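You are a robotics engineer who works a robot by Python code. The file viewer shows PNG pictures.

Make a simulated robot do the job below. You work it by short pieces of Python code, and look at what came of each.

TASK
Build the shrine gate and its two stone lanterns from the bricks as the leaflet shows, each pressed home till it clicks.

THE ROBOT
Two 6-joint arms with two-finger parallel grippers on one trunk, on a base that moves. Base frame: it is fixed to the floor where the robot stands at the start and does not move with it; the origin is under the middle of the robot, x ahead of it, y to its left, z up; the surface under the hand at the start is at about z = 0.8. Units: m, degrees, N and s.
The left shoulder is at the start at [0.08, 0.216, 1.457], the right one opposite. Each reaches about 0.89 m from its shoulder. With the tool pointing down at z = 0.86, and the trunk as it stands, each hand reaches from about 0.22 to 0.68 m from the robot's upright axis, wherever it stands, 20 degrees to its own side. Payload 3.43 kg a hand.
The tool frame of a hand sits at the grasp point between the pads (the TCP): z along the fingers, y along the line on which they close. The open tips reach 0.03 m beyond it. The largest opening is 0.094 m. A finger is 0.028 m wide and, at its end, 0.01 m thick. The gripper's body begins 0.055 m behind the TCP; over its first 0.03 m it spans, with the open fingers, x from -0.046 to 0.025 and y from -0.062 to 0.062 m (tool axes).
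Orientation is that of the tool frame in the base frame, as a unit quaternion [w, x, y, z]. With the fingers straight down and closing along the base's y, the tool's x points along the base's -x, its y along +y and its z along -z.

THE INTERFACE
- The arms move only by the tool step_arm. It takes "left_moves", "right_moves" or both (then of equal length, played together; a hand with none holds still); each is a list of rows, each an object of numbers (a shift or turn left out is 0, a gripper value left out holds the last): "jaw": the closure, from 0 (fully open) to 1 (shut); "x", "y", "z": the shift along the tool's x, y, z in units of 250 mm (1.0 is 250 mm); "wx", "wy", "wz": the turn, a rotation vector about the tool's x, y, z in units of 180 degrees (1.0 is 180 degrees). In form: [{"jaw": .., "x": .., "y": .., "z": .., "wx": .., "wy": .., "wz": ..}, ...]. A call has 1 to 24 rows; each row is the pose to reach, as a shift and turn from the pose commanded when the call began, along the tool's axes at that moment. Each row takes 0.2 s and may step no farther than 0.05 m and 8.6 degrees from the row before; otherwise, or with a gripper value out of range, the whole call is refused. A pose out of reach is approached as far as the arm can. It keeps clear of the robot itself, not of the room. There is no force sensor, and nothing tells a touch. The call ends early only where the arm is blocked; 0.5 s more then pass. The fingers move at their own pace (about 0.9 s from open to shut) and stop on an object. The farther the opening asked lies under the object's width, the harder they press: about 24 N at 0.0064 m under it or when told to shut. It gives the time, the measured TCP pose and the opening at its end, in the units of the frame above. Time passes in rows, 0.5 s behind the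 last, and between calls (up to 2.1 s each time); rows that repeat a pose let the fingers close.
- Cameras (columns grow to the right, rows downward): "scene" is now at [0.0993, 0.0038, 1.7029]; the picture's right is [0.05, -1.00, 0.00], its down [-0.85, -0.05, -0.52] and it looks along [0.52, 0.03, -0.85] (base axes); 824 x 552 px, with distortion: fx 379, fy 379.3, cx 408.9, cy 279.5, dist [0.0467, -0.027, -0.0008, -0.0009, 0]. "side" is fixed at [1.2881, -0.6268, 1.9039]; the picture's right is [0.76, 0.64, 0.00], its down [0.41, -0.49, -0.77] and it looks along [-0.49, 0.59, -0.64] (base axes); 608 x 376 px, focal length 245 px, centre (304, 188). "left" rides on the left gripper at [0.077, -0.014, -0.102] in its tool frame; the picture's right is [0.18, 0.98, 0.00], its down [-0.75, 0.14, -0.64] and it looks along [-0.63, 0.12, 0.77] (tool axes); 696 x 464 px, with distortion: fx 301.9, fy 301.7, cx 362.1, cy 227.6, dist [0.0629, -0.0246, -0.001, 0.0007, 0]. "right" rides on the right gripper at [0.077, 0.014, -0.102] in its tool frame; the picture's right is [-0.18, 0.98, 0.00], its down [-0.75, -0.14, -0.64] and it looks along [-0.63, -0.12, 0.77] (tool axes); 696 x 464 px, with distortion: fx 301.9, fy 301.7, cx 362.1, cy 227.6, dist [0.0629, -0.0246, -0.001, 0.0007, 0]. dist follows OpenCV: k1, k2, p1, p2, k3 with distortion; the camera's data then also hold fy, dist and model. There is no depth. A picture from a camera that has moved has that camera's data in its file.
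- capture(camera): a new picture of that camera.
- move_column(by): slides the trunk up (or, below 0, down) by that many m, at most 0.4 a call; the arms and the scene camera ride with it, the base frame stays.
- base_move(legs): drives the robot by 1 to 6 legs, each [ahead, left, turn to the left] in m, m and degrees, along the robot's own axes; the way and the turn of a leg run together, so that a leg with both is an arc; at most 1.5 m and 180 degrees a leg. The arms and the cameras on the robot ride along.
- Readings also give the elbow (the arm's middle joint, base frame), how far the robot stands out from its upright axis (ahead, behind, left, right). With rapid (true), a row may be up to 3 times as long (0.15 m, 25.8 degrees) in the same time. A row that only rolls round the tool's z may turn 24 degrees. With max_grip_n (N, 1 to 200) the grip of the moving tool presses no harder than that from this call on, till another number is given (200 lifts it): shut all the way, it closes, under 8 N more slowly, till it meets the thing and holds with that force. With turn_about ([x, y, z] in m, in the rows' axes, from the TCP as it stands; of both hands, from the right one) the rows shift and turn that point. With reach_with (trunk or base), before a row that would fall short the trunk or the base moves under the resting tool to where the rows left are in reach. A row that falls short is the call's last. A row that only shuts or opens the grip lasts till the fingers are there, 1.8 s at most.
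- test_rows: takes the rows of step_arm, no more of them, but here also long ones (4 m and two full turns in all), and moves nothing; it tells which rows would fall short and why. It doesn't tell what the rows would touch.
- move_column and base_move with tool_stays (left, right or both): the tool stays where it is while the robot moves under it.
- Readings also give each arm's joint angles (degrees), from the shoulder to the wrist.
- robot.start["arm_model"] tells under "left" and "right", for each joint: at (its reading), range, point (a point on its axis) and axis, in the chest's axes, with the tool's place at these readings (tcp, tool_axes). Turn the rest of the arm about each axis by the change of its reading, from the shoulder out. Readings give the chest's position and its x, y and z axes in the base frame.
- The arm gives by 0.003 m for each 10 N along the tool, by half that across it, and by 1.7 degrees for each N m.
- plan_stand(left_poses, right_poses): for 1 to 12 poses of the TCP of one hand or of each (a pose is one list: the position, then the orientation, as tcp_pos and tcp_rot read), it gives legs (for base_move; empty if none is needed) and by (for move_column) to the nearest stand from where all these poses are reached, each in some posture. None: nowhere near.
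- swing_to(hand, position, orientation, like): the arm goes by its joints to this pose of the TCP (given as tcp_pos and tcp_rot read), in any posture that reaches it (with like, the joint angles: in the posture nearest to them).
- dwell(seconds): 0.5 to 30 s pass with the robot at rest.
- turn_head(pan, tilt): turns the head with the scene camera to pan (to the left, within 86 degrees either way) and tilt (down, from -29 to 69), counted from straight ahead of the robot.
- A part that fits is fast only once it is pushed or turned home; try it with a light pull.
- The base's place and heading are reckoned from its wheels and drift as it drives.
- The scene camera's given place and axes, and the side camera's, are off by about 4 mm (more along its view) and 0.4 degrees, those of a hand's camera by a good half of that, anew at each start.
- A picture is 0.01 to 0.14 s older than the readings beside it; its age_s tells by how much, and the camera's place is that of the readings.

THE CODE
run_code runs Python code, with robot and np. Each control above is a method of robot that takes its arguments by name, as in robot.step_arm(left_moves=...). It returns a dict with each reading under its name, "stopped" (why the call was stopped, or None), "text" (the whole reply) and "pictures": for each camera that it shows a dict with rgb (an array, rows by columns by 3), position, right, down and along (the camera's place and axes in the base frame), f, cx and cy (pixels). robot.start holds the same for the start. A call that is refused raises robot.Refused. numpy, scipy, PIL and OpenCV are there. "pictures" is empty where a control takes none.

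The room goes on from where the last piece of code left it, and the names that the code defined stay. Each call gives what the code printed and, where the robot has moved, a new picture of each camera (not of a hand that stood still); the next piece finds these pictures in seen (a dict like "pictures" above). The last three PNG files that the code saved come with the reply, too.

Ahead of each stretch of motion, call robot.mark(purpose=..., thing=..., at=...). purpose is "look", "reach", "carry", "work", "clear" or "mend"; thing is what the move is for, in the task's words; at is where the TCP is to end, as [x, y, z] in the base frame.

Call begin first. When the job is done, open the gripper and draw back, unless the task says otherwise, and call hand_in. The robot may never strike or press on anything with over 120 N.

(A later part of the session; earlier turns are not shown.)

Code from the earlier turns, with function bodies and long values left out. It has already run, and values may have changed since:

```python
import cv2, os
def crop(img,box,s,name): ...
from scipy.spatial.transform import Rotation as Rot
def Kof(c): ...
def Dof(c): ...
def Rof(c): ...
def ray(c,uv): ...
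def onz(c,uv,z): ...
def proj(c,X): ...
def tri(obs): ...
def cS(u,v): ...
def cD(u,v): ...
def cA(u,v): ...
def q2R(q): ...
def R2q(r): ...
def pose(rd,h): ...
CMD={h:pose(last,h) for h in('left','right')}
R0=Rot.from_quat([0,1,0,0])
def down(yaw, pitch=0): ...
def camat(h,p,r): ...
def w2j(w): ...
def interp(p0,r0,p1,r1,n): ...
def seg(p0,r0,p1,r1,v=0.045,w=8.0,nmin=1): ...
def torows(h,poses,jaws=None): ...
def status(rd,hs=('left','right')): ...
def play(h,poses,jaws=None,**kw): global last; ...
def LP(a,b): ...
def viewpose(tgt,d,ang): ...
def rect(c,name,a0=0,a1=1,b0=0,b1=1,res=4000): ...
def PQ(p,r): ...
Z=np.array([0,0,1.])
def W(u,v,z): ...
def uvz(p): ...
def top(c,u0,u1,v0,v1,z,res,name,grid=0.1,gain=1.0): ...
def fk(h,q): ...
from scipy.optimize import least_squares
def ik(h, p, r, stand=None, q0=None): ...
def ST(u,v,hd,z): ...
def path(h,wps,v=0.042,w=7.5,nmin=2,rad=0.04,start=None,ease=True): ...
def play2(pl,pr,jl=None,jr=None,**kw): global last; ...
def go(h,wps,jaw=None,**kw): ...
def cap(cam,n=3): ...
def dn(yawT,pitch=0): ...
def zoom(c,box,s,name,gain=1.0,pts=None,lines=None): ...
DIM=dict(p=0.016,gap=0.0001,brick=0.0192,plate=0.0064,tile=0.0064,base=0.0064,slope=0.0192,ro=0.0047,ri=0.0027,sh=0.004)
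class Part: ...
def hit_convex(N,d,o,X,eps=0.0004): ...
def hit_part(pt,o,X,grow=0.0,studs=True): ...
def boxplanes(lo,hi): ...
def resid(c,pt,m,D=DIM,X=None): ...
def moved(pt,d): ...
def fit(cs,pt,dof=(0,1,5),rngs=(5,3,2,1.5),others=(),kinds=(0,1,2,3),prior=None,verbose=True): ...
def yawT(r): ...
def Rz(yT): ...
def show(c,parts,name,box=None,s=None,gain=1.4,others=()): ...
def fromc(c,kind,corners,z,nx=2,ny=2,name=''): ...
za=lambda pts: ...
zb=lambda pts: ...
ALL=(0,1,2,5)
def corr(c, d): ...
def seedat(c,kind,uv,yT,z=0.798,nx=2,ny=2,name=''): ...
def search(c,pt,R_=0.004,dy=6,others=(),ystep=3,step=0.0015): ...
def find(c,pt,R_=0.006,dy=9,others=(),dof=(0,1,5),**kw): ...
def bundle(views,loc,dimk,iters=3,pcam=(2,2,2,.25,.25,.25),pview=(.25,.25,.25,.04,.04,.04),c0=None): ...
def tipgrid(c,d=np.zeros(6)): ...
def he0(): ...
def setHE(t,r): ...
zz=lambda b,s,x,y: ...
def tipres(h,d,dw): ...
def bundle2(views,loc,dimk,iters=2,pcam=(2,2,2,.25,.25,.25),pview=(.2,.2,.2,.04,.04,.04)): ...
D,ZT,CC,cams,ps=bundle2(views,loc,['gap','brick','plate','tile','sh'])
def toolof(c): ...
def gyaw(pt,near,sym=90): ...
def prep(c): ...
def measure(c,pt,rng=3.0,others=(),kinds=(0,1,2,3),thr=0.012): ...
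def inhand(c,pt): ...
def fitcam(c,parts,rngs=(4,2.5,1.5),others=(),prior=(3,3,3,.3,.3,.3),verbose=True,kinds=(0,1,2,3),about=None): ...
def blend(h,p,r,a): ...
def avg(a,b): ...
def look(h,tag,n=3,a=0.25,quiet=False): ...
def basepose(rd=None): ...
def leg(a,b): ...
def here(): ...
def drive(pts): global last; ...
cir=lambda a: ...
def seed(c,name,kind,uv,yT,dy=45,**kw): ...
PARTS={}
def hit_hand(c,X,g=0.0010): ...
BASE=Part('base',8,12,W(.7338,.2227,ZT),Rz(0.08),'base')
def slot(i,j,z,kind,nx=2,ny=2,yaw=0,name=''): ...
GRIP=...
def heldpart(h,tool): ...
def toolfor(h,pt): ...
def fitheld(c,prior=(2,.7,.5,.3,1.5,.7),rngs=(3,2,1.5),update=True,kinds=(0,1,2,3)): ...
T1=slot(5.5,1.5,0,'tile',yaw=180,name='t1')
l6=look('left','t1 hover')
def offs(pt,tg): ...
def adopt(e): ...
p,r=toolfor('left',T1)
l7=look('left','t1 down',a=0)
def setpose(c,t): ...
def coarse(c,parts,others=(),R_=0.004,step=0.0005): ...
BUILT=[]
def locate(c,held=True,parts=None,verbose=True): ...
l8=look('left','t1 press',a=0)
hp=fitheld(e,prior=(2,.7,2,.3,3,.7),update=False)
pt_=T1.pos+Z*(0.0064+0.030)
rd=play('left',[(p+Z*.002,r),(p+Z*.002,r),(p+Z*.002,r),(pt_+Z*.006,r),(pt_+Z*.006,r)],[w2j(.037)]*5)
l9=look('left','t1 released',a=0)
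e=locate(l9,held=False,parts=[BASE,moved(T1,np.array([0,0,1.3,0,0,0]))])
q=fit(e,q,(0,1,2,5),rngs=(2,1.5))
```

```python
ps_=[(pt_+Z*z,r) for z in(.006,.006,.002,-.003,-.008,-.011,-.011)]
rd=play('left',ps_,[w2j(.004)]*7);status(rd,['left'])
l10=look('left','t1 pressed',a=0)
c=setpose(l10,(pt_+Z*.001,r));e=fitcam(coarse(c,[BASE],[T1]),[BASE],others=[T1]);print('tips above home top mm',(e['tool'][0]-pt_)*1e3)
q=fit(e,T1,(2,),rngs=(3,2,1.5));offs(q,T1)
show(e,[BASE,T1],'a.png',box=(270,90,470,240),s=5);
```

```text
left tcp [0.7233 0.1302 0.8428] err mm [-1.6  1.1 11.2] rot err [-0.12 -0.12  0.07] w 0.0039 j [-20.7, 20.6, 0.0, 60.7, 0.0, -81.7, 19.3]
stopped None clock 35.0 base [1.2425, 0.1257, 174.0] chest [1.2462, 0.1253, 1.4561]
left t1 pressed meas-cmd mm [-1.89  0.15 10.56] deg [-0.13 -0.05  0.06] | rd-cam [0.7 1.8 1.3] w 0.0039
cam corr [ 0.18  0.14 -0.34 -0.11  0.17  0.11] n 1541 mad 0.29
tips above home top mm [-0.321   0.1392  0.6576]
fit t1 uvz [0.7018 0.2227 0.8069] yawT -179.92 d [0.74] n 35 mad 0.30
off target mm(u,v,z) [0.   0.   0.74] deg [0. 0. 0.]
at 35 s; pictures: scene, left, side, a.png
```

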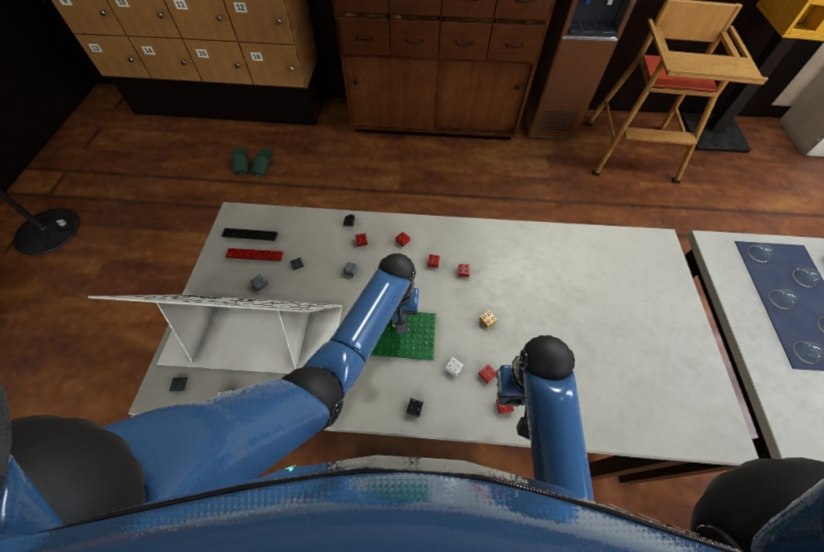

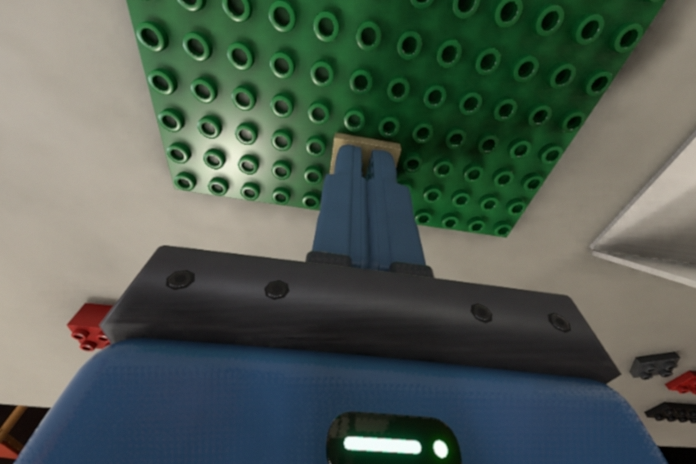

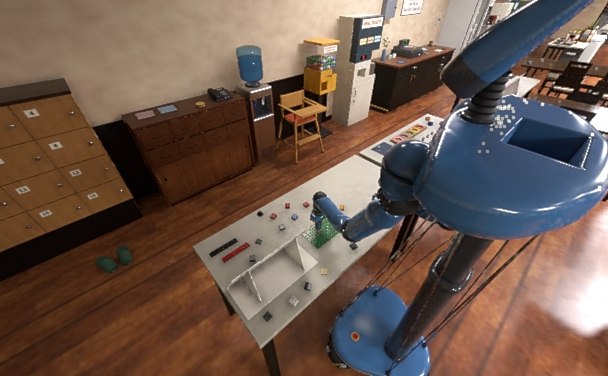

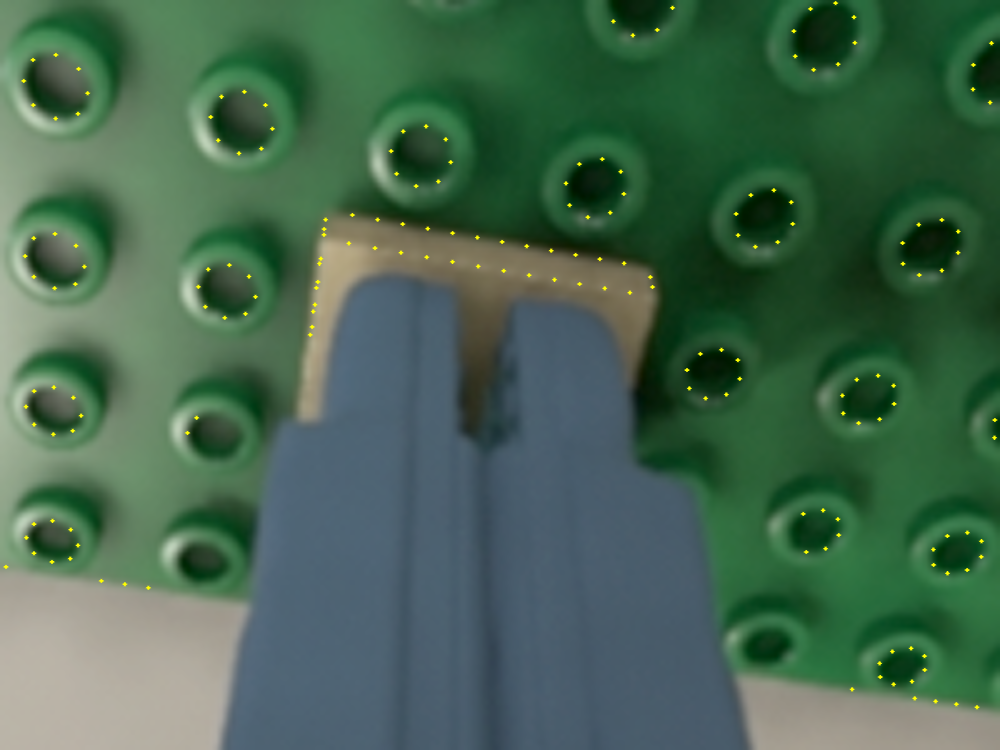

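```python
robot.mark(purpose='clear',thing='tan tile',at=(pt_+Z*.025).tolist())
rd=play('left',[(pt_+Z*z,r) for z in(-.002,.01,.025)],[w2j(.004),w2j(.02),w2j(.05)]);status(rd,['left'])
l11=look('left','t1 check',a=0);e=locate(l11,held=False,parts=[BASE,T1])
q=fit(e,T1,(2,),rngs=(3,2,1.5));offs(q,T1)
q=fit(e,q,(0,1,2,5),rngs=(2,1.5));offs(q,T1)
show(e,[BASE,T1],'a.png',box=(270,70,470,220),s=5);
```

```text
left tcp [0.7239 0.1296 0.8679] err mm [-1.   0.5  0.3] rot err [-0.25 -0.23  0.07] w 0.0496 j [-20.9, 18.9, 0.0, 68.3, -0.1, -87.4, 19.5]
stopped None clock 36.2 base [1.2424, 0.1258, 174.0] chest [1.2407, 0.1258, 1.4565]
left t1 check meas-cmd mm [-1.14 -0.34  0.13] deg [-0.2  -0.15  0.12] | rd-cam [0.4 1.6 0.3] w 0.0496
cam corr [-0.25 -0.1   0.23 -0.12 -0.09  0.11] n 1550 mad 0.25
vision-cmd mm(u,v,z) [-0.23 -0.13  0.23] deg [-0.12 -0.09  0.11]
fit t1 uvz [0.7018 0.2227 0.8067] yawT -179.92 d [0.49] n 78 mad 0.10
off target mm(u,v,z) [0.   0.   0.49] deg [0. 0. 0.]
fit t1 uvz [0.702  0.2227 0.8071] yawT -179.94 d [ 0.17  0.03  0.38 -0.02] n 78 mad 0.09
off target mm(u,v,z) [0.17 0.05 0.87] deg [ 0.    0.   -0.02]
at 36 s; pictures: scene, right, left, side, a.png
```

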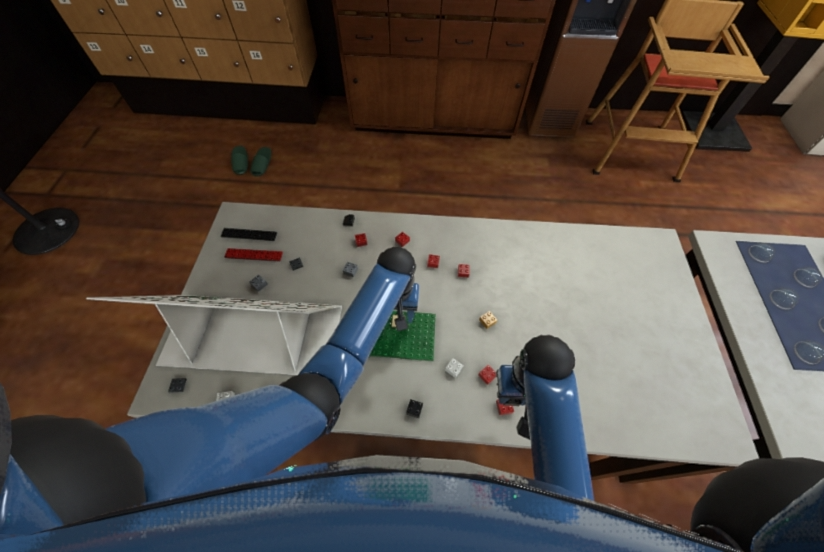

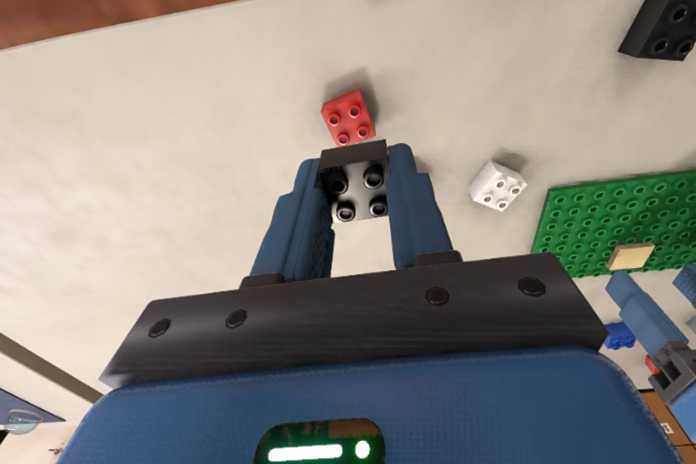

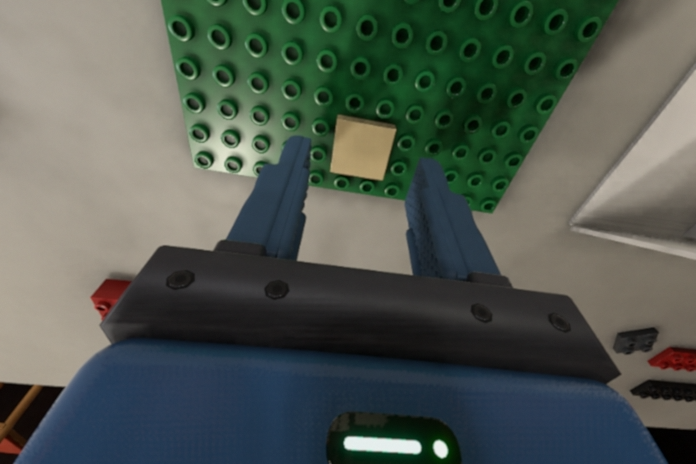

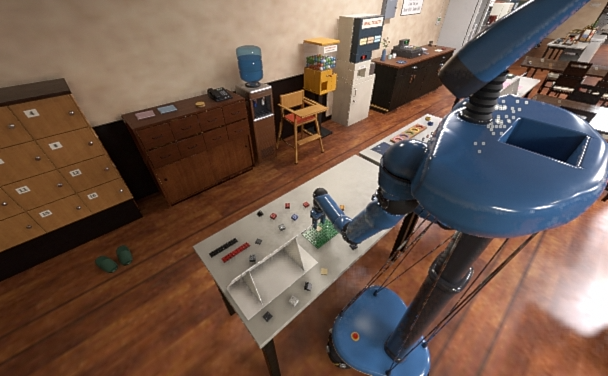

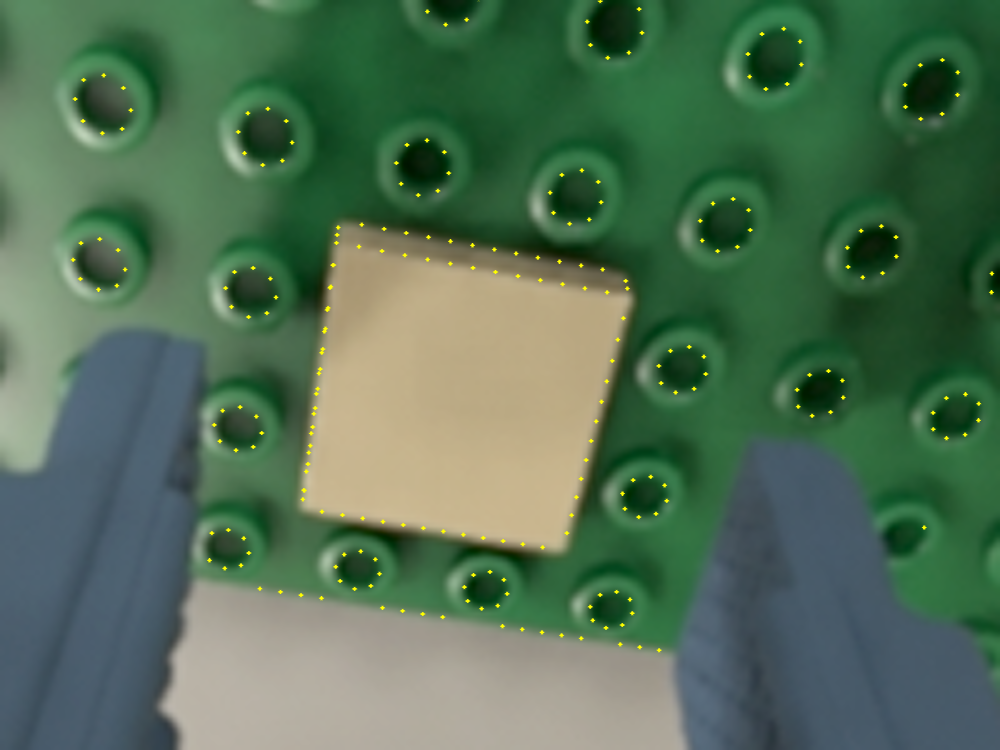

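```python
for c in(l11,l6):
  for kinds in((0,1,2),(0,1,3)):
    e=locate(c,held=False,parts=[BASE,T1],verbose=False) if c is l11 else fitcam(l6,[BASE],others=[T1],verbose=False)
    m=measure(e,BASE,1.5,[T1],kinds);p0,r0=toolof(e)
    def f(x):
        D=dict(DIM);D['sh']=x[6]*1e-3;D['ri']=x[7]*1e-3;D['ro']=x[7]*1e-3;D['gap']=x[8]*1e-3
        return resid(e,moved(BASE,x[:6]),m,D)
    o=least_squares(f,[0,0,0,0,0,0,4.5,2.7 if 2 in kinds else 4.7,.3],loss='cauchy',f_scale=.4);print(kinds,o.x.round(2),np.bincount(m['K']))
BUILT=[T1]
tB=PARTS['tB'];yw=gyaw(tB,215);pg=tB.pos+Z*0.0330
robot.mark(purpose='reach',thing='tan tile',at=pg.tolist())
rd=go('left',[(W(.885,.195,.89),dn(200)),(pg+Z*.04,dn(yw))],w2j(.052),rad=.06);status(rd,['left'])
c=look('left','tB hover');q=find(c,tB,0.004,3);q2=fit(c,q,ALL,rngs=(2,1.5))
show(c,[q],'a.png',box=(270,70,470,220),s=4);
```

```text
vision-cmd mm(u,v,z) [-0.23 -0.13  0.23] deg [-0.12 -0.09  0.11]
(0, 1, 2) [-0.06 -0.03  1.84  0.04 -0.12 -0.02  2.47  2.87  1.35] [ 80   0 707]
vision-cmd mm(u,v,z) [-0.23 -0.13  0.23] deg [-0.12 -0.09  0.11]
(0, 1, 3) [-0.03 -0.04  2.53  0.12 -0.09 -0.04  1.77  4.56  1.75] [ 80   0   0 685]
(0, 1, 2) [-0.   -0.02  1.16 -0.02 -0.01 -0.01  3.22  2.89  0.98] [ 73   0 686]
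(0, 1, 3) [-0.   -0.03  1.81  0.07  0.01 -0.04  2.54  4.57  1.41] [ 73   0   0 660]
left tcp [ 0.915  -0.0642  0.872 ] err mm [-1.1 -0.  -0.8] rot err [-0.15 -0.29 -0.17] w 0.0518 j [1.5, -20.5, 0.0, 112.4, 0.0, -92.0, 39.0]
stopped None clock 38.6 base [1.2424, 0.1258, 174.0] chest [1.2411, 0.1258, 1.4565]
left tB hover meas-cmd mm [-1.05  0.09 -0.36] deg [-0.16 -0.24 -0.16] | rd-cam [-0.2 -0.2 -0.9] w 0.0518
fit tB uvz [0.9158 0.055  0.7998] yawT 42.31 d [-0.14 -0.02  0.09] n 78 mad 0.12
fit tB uvz [0.916  0.0551 0.8002] yawT 42.35 d [0.15 0.12 0.38 0.04] n 78 mad 0.11
at 39 s; pictures: scene, left, side, a.png
```

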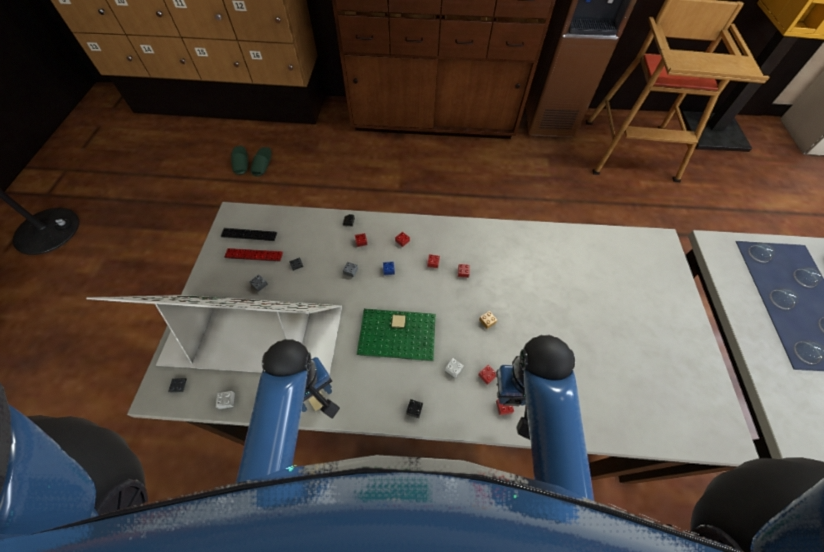

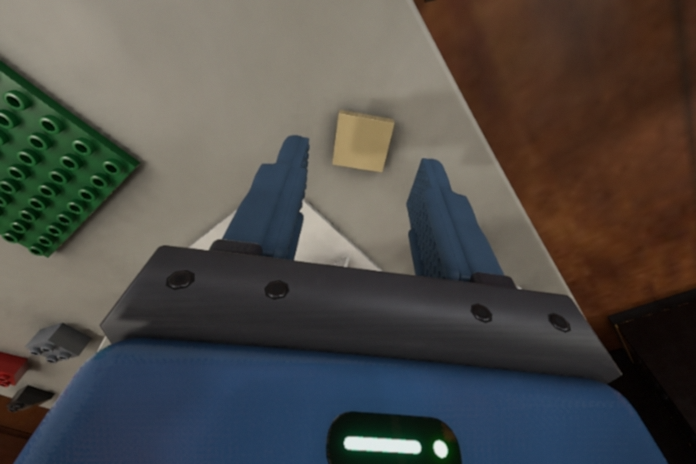

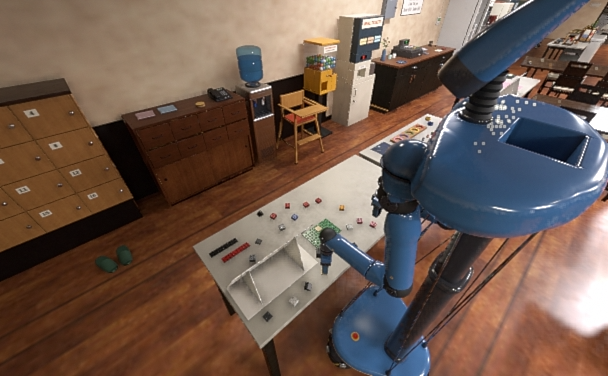

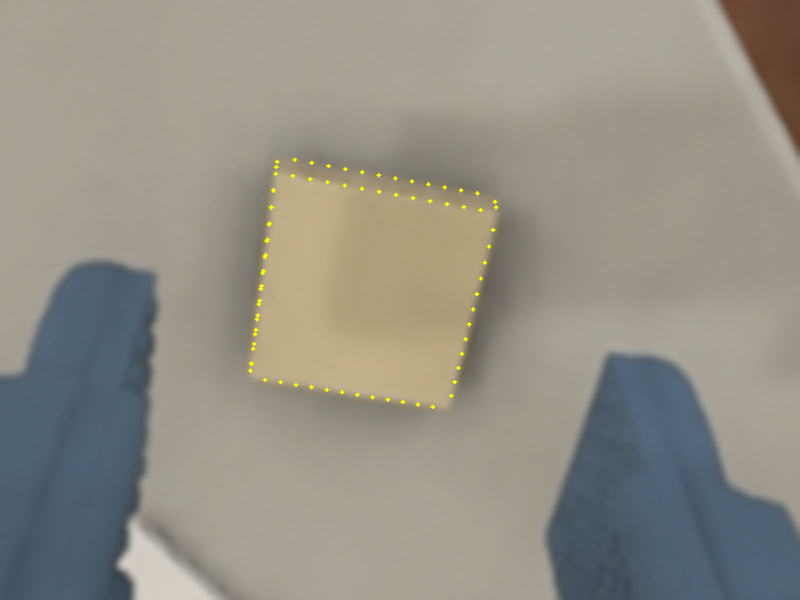

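```python
def grasp(h,pt,yw,tip,pre=0.046,wid=None):
    r=dn(yw);pg=pt.pos+Z*(0.030+tip);p0,r0=CMD[h]
    ps=path(h,[(pg+Z*0.4*(p0[2]-pg[2]),r),(pg,r)],v=0.02,rad=0.01)
    rd=play(h,ps+[ps[-1]],[w2j(pre)]*len(ps)+[1])
    rr=r.inv()*pt.rot;k=np.round(np.degrees((R0*rr).as_rotvec()[2])/90)*90
    GRIP[h]=dict(kind=pt.kind,nx=pt.nx,ny=pt.ny,t=np.array([0,Y0[h],0.030+tip]),r=rr,name=pt.name)
    print('grip width',rd[h+'_grip_width'],'stopped',rd['stopped']);return rd
Y0={'left':0.0,'right':0.00045}
def hover(h,tg,via,clear=0.0095,v=0.042):
    p,r=toolfor(h,tg);hv=p+Z*clear
    robot.mark(purpose='carry',thing=tg.name,at=p.tolist())
    rd=go(h,list(via)+[(hv+Z*.025,r),(hv,r)],1,v=v);status(rd,[h]);return rd
def check_hover(h,tg,name='a.png',prior=(2,.7,.5,.3,1.5,.7)):
    c=look(h,tg.name+' hover');e=locate(c);hp=fitheld(e,prior=prior);offs(hp,tg)
    show(e,[BASE]+BUILT+[hp],name,box=(250,50,490,250),s=4);return e
def symslot(h,tg,yw):
    """turn the slot by quarter turns so that the tool ends near yaw yw"""
    best=None
    for k in((0,90,180,270) if tg.nx==tg.ny and tg.kind!='slope' else (0,180) if tg.kind!='slope' else (0,)):
        q=tg.copy();q.rot=tg.rot*Rot.from_euler('z',k,degrees=True);d=(toolfor(h,q)[1]*dn(yw).inv()).magnitude()
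        if best is None or d<best[0]: best=(d,q)
    assert best[0]<0.2,best[0]
    return best[1]
q.pos[2]+=0.0002
rd=grasp('left',q,gyaw(q,215),0.0030)
c=look('left','tB held');fitheld(c)
T2=symslot('left',slot(5.5,4.5,0,'tile',name='tan tile'),180)
if rd['left_grip_width']>0.029:
    p0,r0=CMD['left'];hover('left',T2,[(p0+Z*.05,r0),(W(.885,.195,.89),dn(200))])
    e=check_hover('left',T2)
```

```text
grip width 0.0311 stopped None
left tB held meas-cmd mm [-1.48 -0.39 -0.09] deg [-0.17 -0.18 -0.2 ] | rd-cam [-0.2 -0.4 -1.4] w 0.0311
held tB d [ 0.43 -0.27  0.16  0.02  1.24 -0.13] t mm [ 0.43 -0.27 33.16] n 51 mad 0.13
left tcp [0.771  0.1219 0.8492] err mm [-1.7 -0.8  0.3] rot err [ 0.06  0.14 -0.01] w 0.0311 j [-23.1, 10.3, 0.0, 76.9, -0.5, -85.8, 21.4]
stopped None clock 42.9 base [1.2423, 0.1258, 174.0] chest [1.241, 0.1254, 1.456]
left tan tile hover meas-cmd mm [-1.64 -0.76 -0.04] deg [ 0.06  0.23 -0.06] | rd-cam [-0.1 -0.   0.8] w 0.0311
cam corr [ 0.39 -0.1   0.45 -0.06  0.11 -0.04] n 1422 mad 0.23
vision-cmd mm(u,v,z) [-0.03 -0.61  0.45] deg [-0.06  0.11 -0.04]
held tB d [ 0.05 -0.06 -0.08  0.04 -0.71 -0.12] t mm [ 0.48 -0.32 33.08] n 49 mad 0.09
off target mm(u,v,z) [-0.45 -0.83 10.03] deg [0.09 0.87 0.07]
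at 43 s; pictures: scene, left, side, a.png
```

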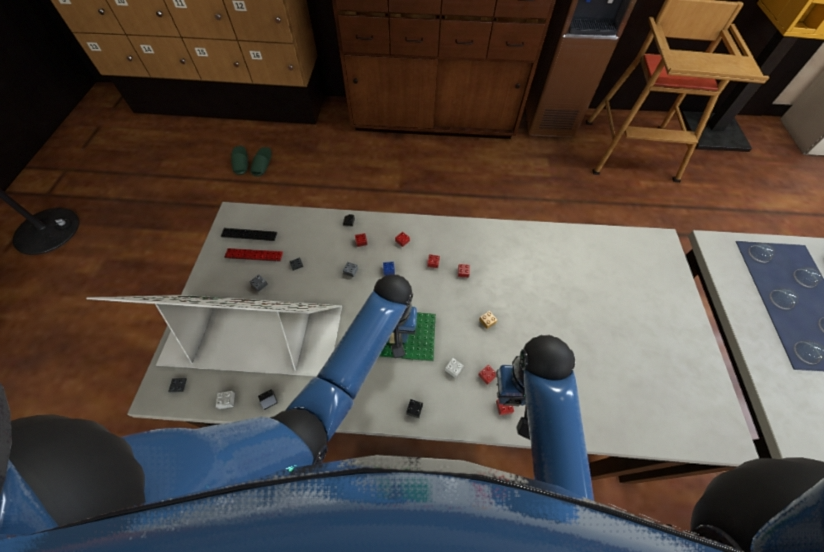

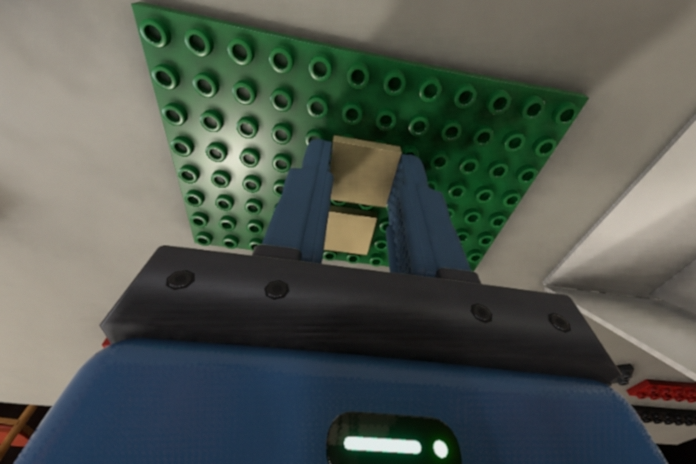

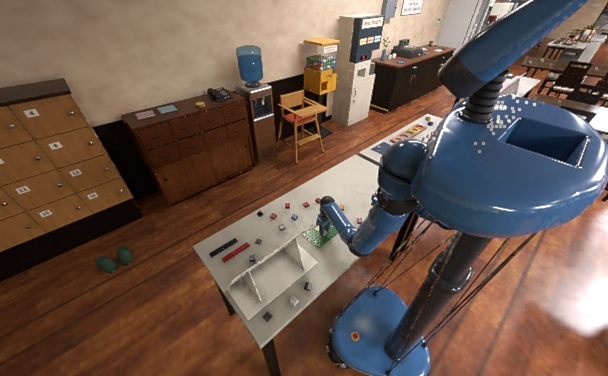

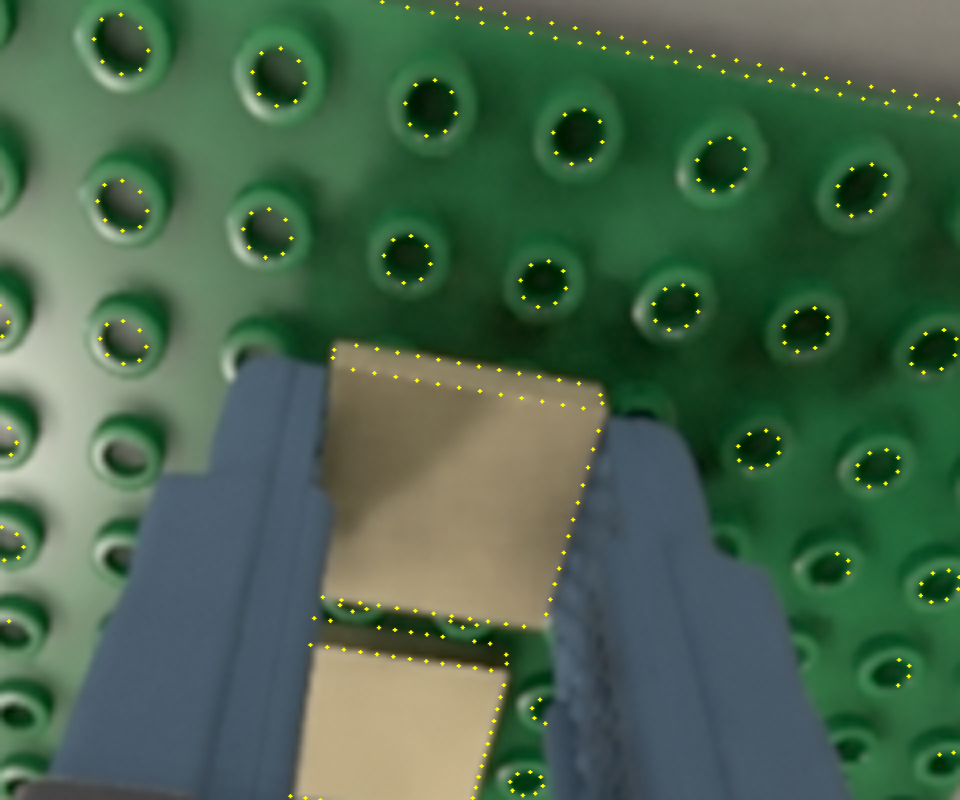

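```python
def square(h):
    g=GRIP[h];M=g['r'].as_matrix();g['r']=Rot.from_matrix(np.round(M))
square('left');GRIP['left']['t'][1]=-0.0001
hp=fitheld(e,prior=(2,.2,.4,.1,.1,.3));offs(hp,T2);adopt(e)
def seat_tile(h,tg):
    p,r=toolfor(h,tg);r=dn(round(yawT(r*R0.inv())/90)*90+yawT(BASE.rot));pt_=tg.pos+Z*(0.0064+0.030)
    robot.mark(purpose='work',thing=tg.name,at=p.tolist())
    rows=[(p+Z*z,r) for z in(.007,.004,.001,.001)]
    rd=play(h,rows+[rows[-1]],[1]*4+[w2j(.037)])
    rows=[(pt_+Z*z,r) for z in(.007,.007,.002,-.004,-.009,-.011,-.011)]
    rd=play(h,rows,[w2j(.037)]+[w2j(.004)]*6);status(rd,[h])
    robot.mark(purpose='clear',thing=tg.name,at=(pt_+Z*.025).tolist())
    return play(h,[(pt_+Z*z,r) for z in(-.002,.01,.025)],[w2j(.004),w2j(.02),w2j(.05)])
def verify(h,tgs,name='a.png',box=(250,50,490,250)):
    c=look(h,'verify',a=0,quiet=True);e=locate(c,held=False,parts=[BASE]+BUILT)
    for tg in tgs:
        oth=[q for q in [BASE]+BUILT if q is not tg]
        q=fit(e,tg,(2,),rngs=(3,2,1.5),others=oth,verbose=False);q2=fit(e,q,(0,1,2,5),rngs=(2,1.5),others=oth,verbose=False)
        print(tg.name,'height only: %.2f mm'%((q.pos-tg.pos)[2]*1e3),end='; free: ');offs(q2,tg)
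    show(e,[BASE]+BUILT,name,box=box,s=4);return e
rd=seat_tile('left',T2);BUILT.append(T2);e=verify('left',[T1,T2])
```

```text
held tB d [-0.11 -0.16  0.14  0.01  0.01 -0.14] t mm [ 0.36 -0.26 33.21] n 49 mad 0.12
off target mm(u,v,z) [-0.57 -0.89  9.89] deg [ 0.1   1.39 -0.05]
left tcp [0.7713 0.1235 0.843 ] err mm [-1.2  0.6 11.4] rot err [-0.1   0.24  0.42] w 0.0045 j [-23.1, 11.7, 0.0, 73.6, -0.1, -85.2, 21.9]
stopped None clock 46.3 base [1.2424, 0.1257, 174.0] chest [1.2447, 0.1249, 1.4562]
cam corr [-0.04 -0.63  0.52  0.36 -0.19  0.28] n 1649 mad 0.22
vision-cmd mm(u,v,z) [ 0.1  -1.13  0.52] deg [ 0.36 -0.19  0.28]
t1 height only: 0.33 mm; free: off target mm(u,v,z) [0.36 0.07 0.79] deg [ 0.  0. -0.]
tan tile height only: 0.44 mm; free: off target mm(u,v,z) [ 0.15 -0.01  0.76] deg [0.   0.   0.02]
at 47 s; pictures: scene, left, side, a.png
```

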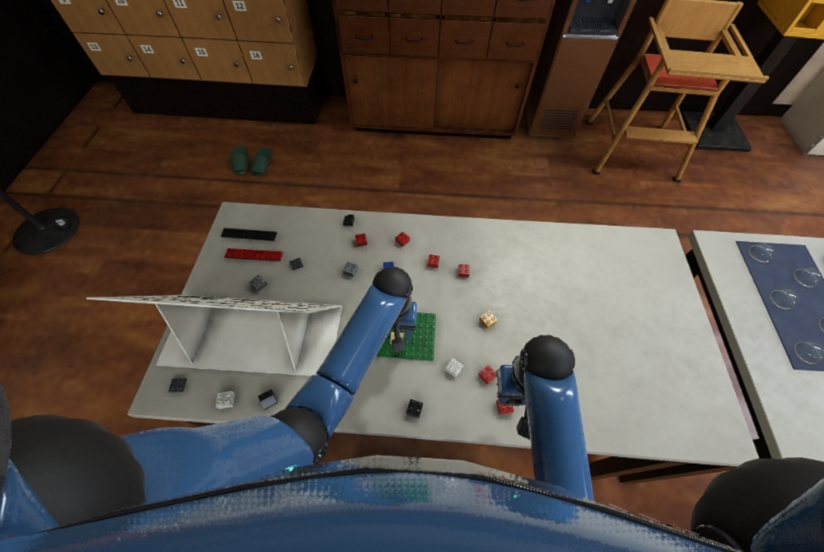

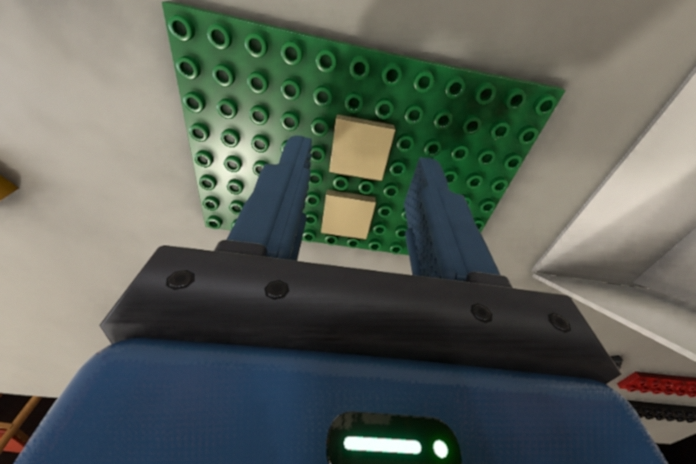

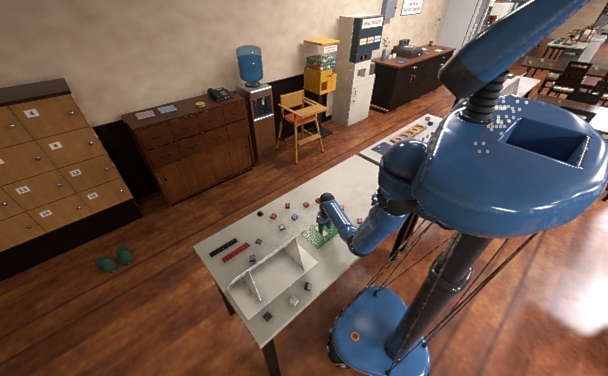

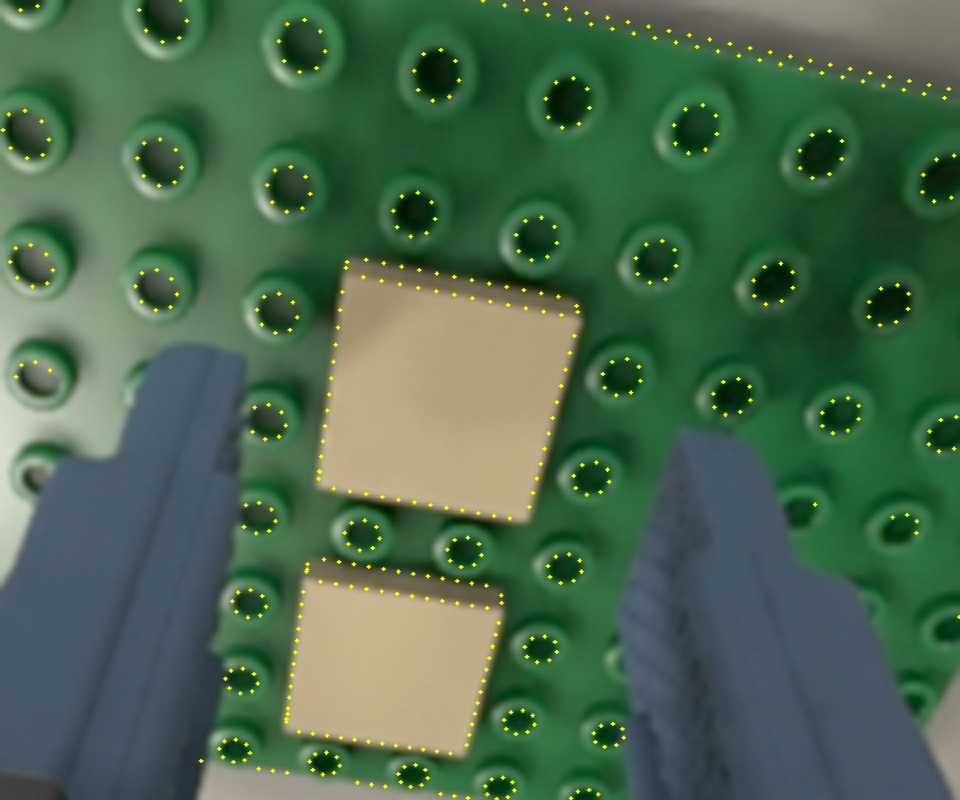

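```python
def approach(h,name,near,via=(),tip=0.008,up=0.04,pre=.052,v=0.042,sym=90):
    pt=PARTS[name];yw=gyaw(pt,near,sym);pg=pt.pos+Z*(0.030+tip)
    robot.mark(purpose='reach',thing=THING.get(name,name),at=pg.tolist())
    rd=go(h,list(via)+[(pg+Z*up,dn(yw))],w2j(pre),rad=.06,v=v);status(rd,[h])
    return sight(h,name)
def sight(h,name,png='b.png',R_=0.005,dy=6):
    pt=PARTS[name];c=look(h,name+' hover');q=find(c,pt,R_,dy);q2=fit(c,q,ALL,rngs=(2,1.5));PARTS[name]=q
    show(c,[q],png,box=(250,50,490,230) if pt.ny==2 else None,s=3 if pt.ny==2 else None);return q
THING=dict(kB='black brick',rE='red brick',rF='red brick',wB='white brick',wA='white brick',dB='dark grey plate',dA='dark grey plate',sA='black slope',sB='black slope',rA='red brick',rB='red brick',rC='red brick',rD='red brick',ye='yellow brick',rp='red beam',kp='black beam',gA='grey brick',gB='grey brick')
q=approach('left','kB',170)
```

```text
left tcp [0.9447 0.1621 0.8791] err mm [-1.2  3.6  1.3] rot err [ 0.23 -0.04 -0.05] w 0.0513 j [-44.8, -7.5, 0.0, 102.6, 0.3, -94.9, 30.3]
stopped None clock 49.4 base [1.2423, 0.1258, 174.0] chest [1.2421, 0.1267, 1.4576]
left kB hover meas-cmd mm [-0.69  1.83  1.61] deg [ 0.27 -0.04 -0.02] | rd-cam [-1.   3.5 -0.6] w 0.0513
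fit kB uvz [0.9167 0.2798 0.7998] yawT -13.28 d [-0.28 -0.53 -0.32] n 177 mad 0.19
fit kB uvz [0.9165 0.2799 0.7992] yawT -13.28 d [-0.24  0.04 -0.64 -0.01] n 176 mad 0.16
at 49 s; pictures: scene, left, side, b.png
```

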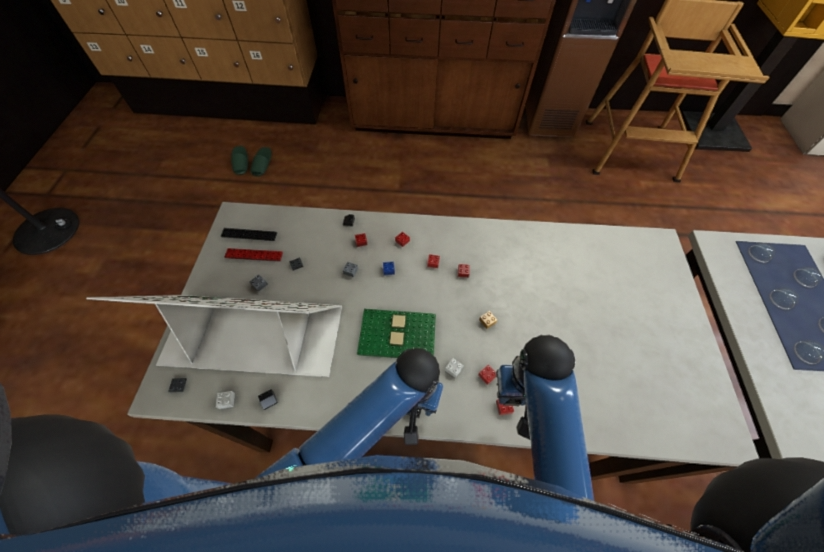

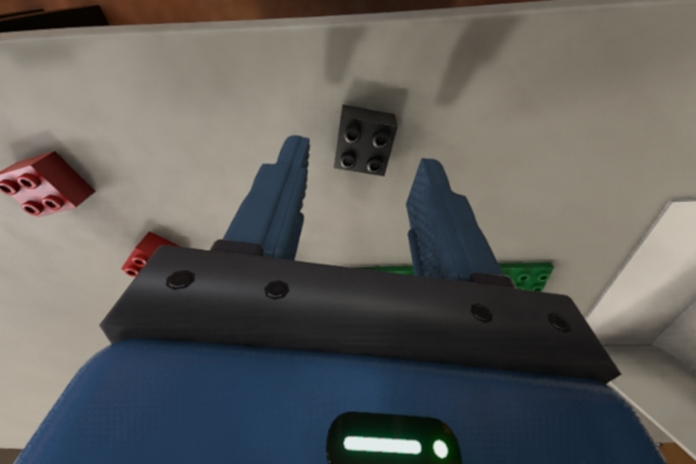

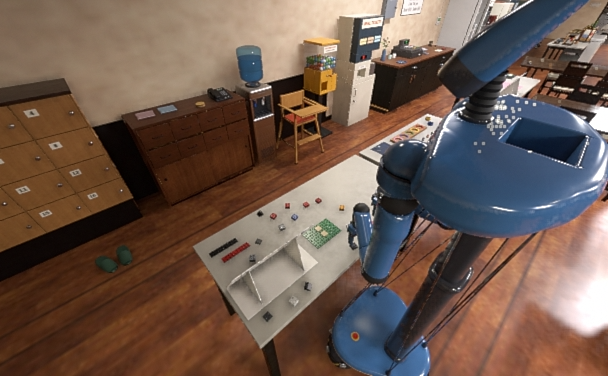

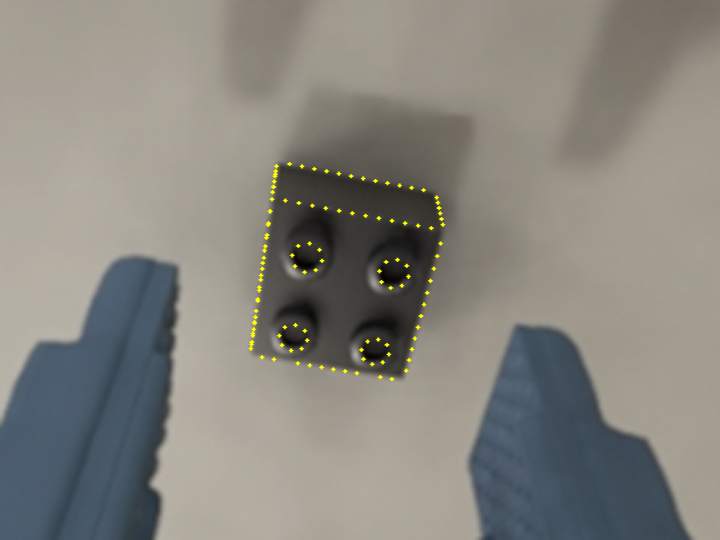

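```python
PRI=(2,.7,.6,.15,.3,.5)
def take(h,name,tip=0.008,dz=0.0,near=None,pre=0.046,sym=90):
    q=PARTS[name].copy();q.pos[2]+=dz;near=yawT(CMD[h][1]*R0.inv()) if near is None else near
    rd=grasp(h,q,gyaw(q,near,sym),tip,pre);c=look(h,name+' held',quiet=True);fitheld(c,prior=PRI)
    ok=0.029<rd[h+'_grip_width']<0.0335
    assert ok,'bad grip'
    return c
take('left','kB',dz=-0.0006)
K2=symslot('left',slot(8.5,5.5,0,'brick',name='black brick'),180)
p0,r0=CMD['left'];hover('left',K2,[(p0+Z*.045,r0)]);e=check_hover('left',K2,prior=PRI)
```

```text
grip width 0.0304 stopped None
held kB d [-0.69 -0.16 -0.32 -0.   -0.05  0.13] t mm [-0.69 -0.16 37.68] n 122 mad 0.23
left tcp [0.7815 0.0745 0.8531] err mm [-1.3  1.5 -0.3] rot err [-0.13 -0.29 -0.05] w 0.0304 j [-17.3, 5.9, 0.0, 83.2, 0.0, -89.3, 15.9]
stopped None clock 53.6 base [1.2423, 0.1258, 174.0] chest [1.2416, 0.1269, 1.4566]
left black brick hover meas-cmd mm [-0.85  1.23 -0.05] deg [-0.07 -0.17 -0.03] | rd-cam [-0.8  0.5 -0.5] w 0.0304
cam corr [ 0.02  0.13  0.03 -0.19  0.06 -0.09] n 1407 mad 0.22
vision-cmd mm(u,v,z) [ 0.14 -0.86  0.03] deg [-0.19  0.06 -0.09]
held kB d [-0.2  -0.03  0.23 -0.01 -0.02  0.1 ] t mm [-0.89 -0.2  37.91] n 119 mad 0.22
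off target mm(u,v,z) [-0.31 -0.69  9.29] deg [-0.22  0.04 -0.19]
at 54 s; pictures: scene, left, side, a.png
```

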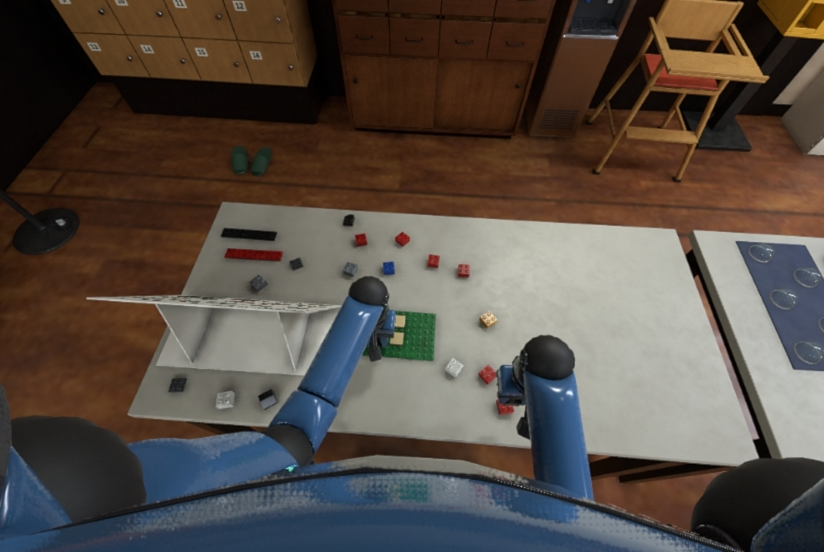

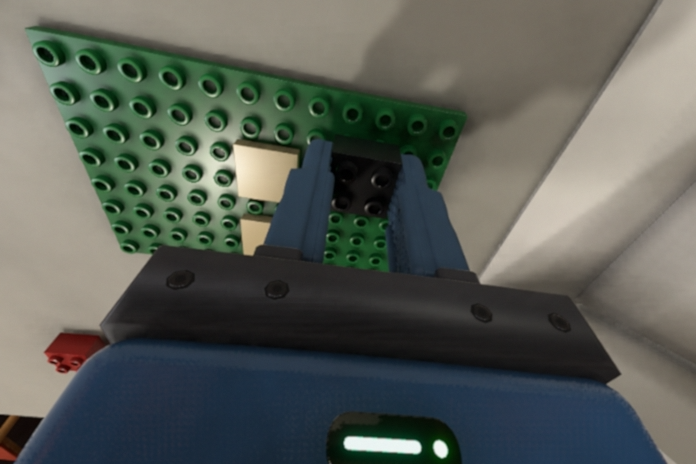

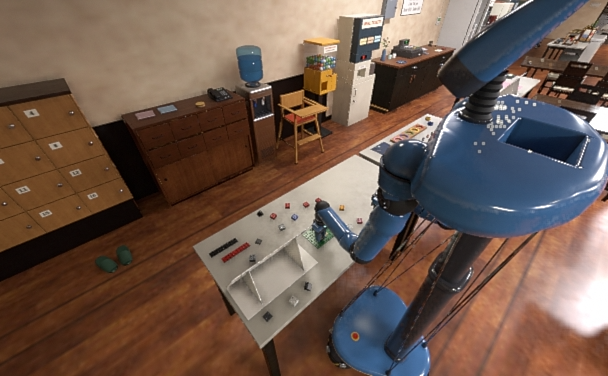

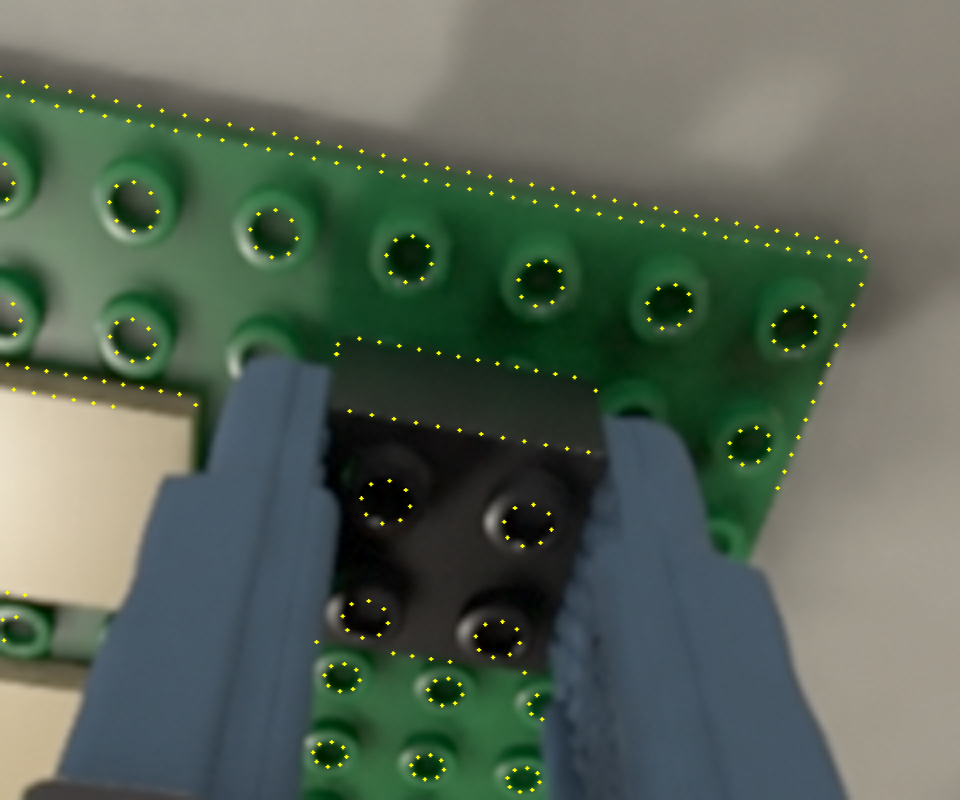

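```python
def press(h,tg,e,depth=0.010):
    adopt(e);p,r=toolfor(h,tg)
    robot.mark(purpose='work',thing=tg.name,at=p.tolist())
    zs=[.0065,.0035,0,-depth*.45,-depth*.8,-depth]
    rd=play(h,[(p+Z*z,r) for z in zs],[1]*len(zs));status(rd,[h])
    c=look(h,'pressed',a=0,quiet=True);c=setpose(c,(p+Z*.0005,r));hp=heldpart(h,c['tool'])
    e=fitcam(coarse(c,[BASE]+BUILT,[hp]),[BASE]+BUILT,rngs=(2.5,2,1.5),others=[hp]);print('tool vs home mm',(uvz(e['tool'][0]-p)*1e3).round(2))
    q=fit(e,tg,(2,),rngs=(3,2,1.5),others=BUILT,verbose=False);print('part height over home mm %.2f'%((q.pos-tg.pos)[2]*1e3))
    show(e,[BASE]+BUILT+[tg],'b.png',box=(250,50,490,250),s=3)
    return p,r
def release(h,tg,p,r,w=0.040,up=0.03,w2=0.05):
    robot.mark(purpose='clear',thing=tg.name,at=(p+Z*up).tolist())
    rows=[(p-Z*.003,r),(p-Z*.0005,r),(p-Z*.0005,r),(p+Z*up*.4,r),(p+Z*up,r)]
    return play(h,rows,[1,w2j(w),w2j(w),w2j(w),w2j(w2)])
p,r=press('left',K2,e)
```

```text
left tcp [0.781  0.0739 0.8463] err mm [-1.9  0.9 12.2] rot err [0.01 0.3  0.2 ] w 0.0308 j [-17.4, 6.2, 0.0, 81.4, 0.0, -87.4, 16.3]
stopped None clock 55.1 base [1.2424, 0.1257, 174.0] chest [1.2452, 0.1264, 1.4556]
cam corr [ 0.24  0.23 -0.92  0.01  0.52  0.21] n 1323 mad 0.22
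tool vs home mm [0.7  0.33 2.58]
part height over home mm 2.64
at 55 s; pictures: scene, left, side, b.png
```

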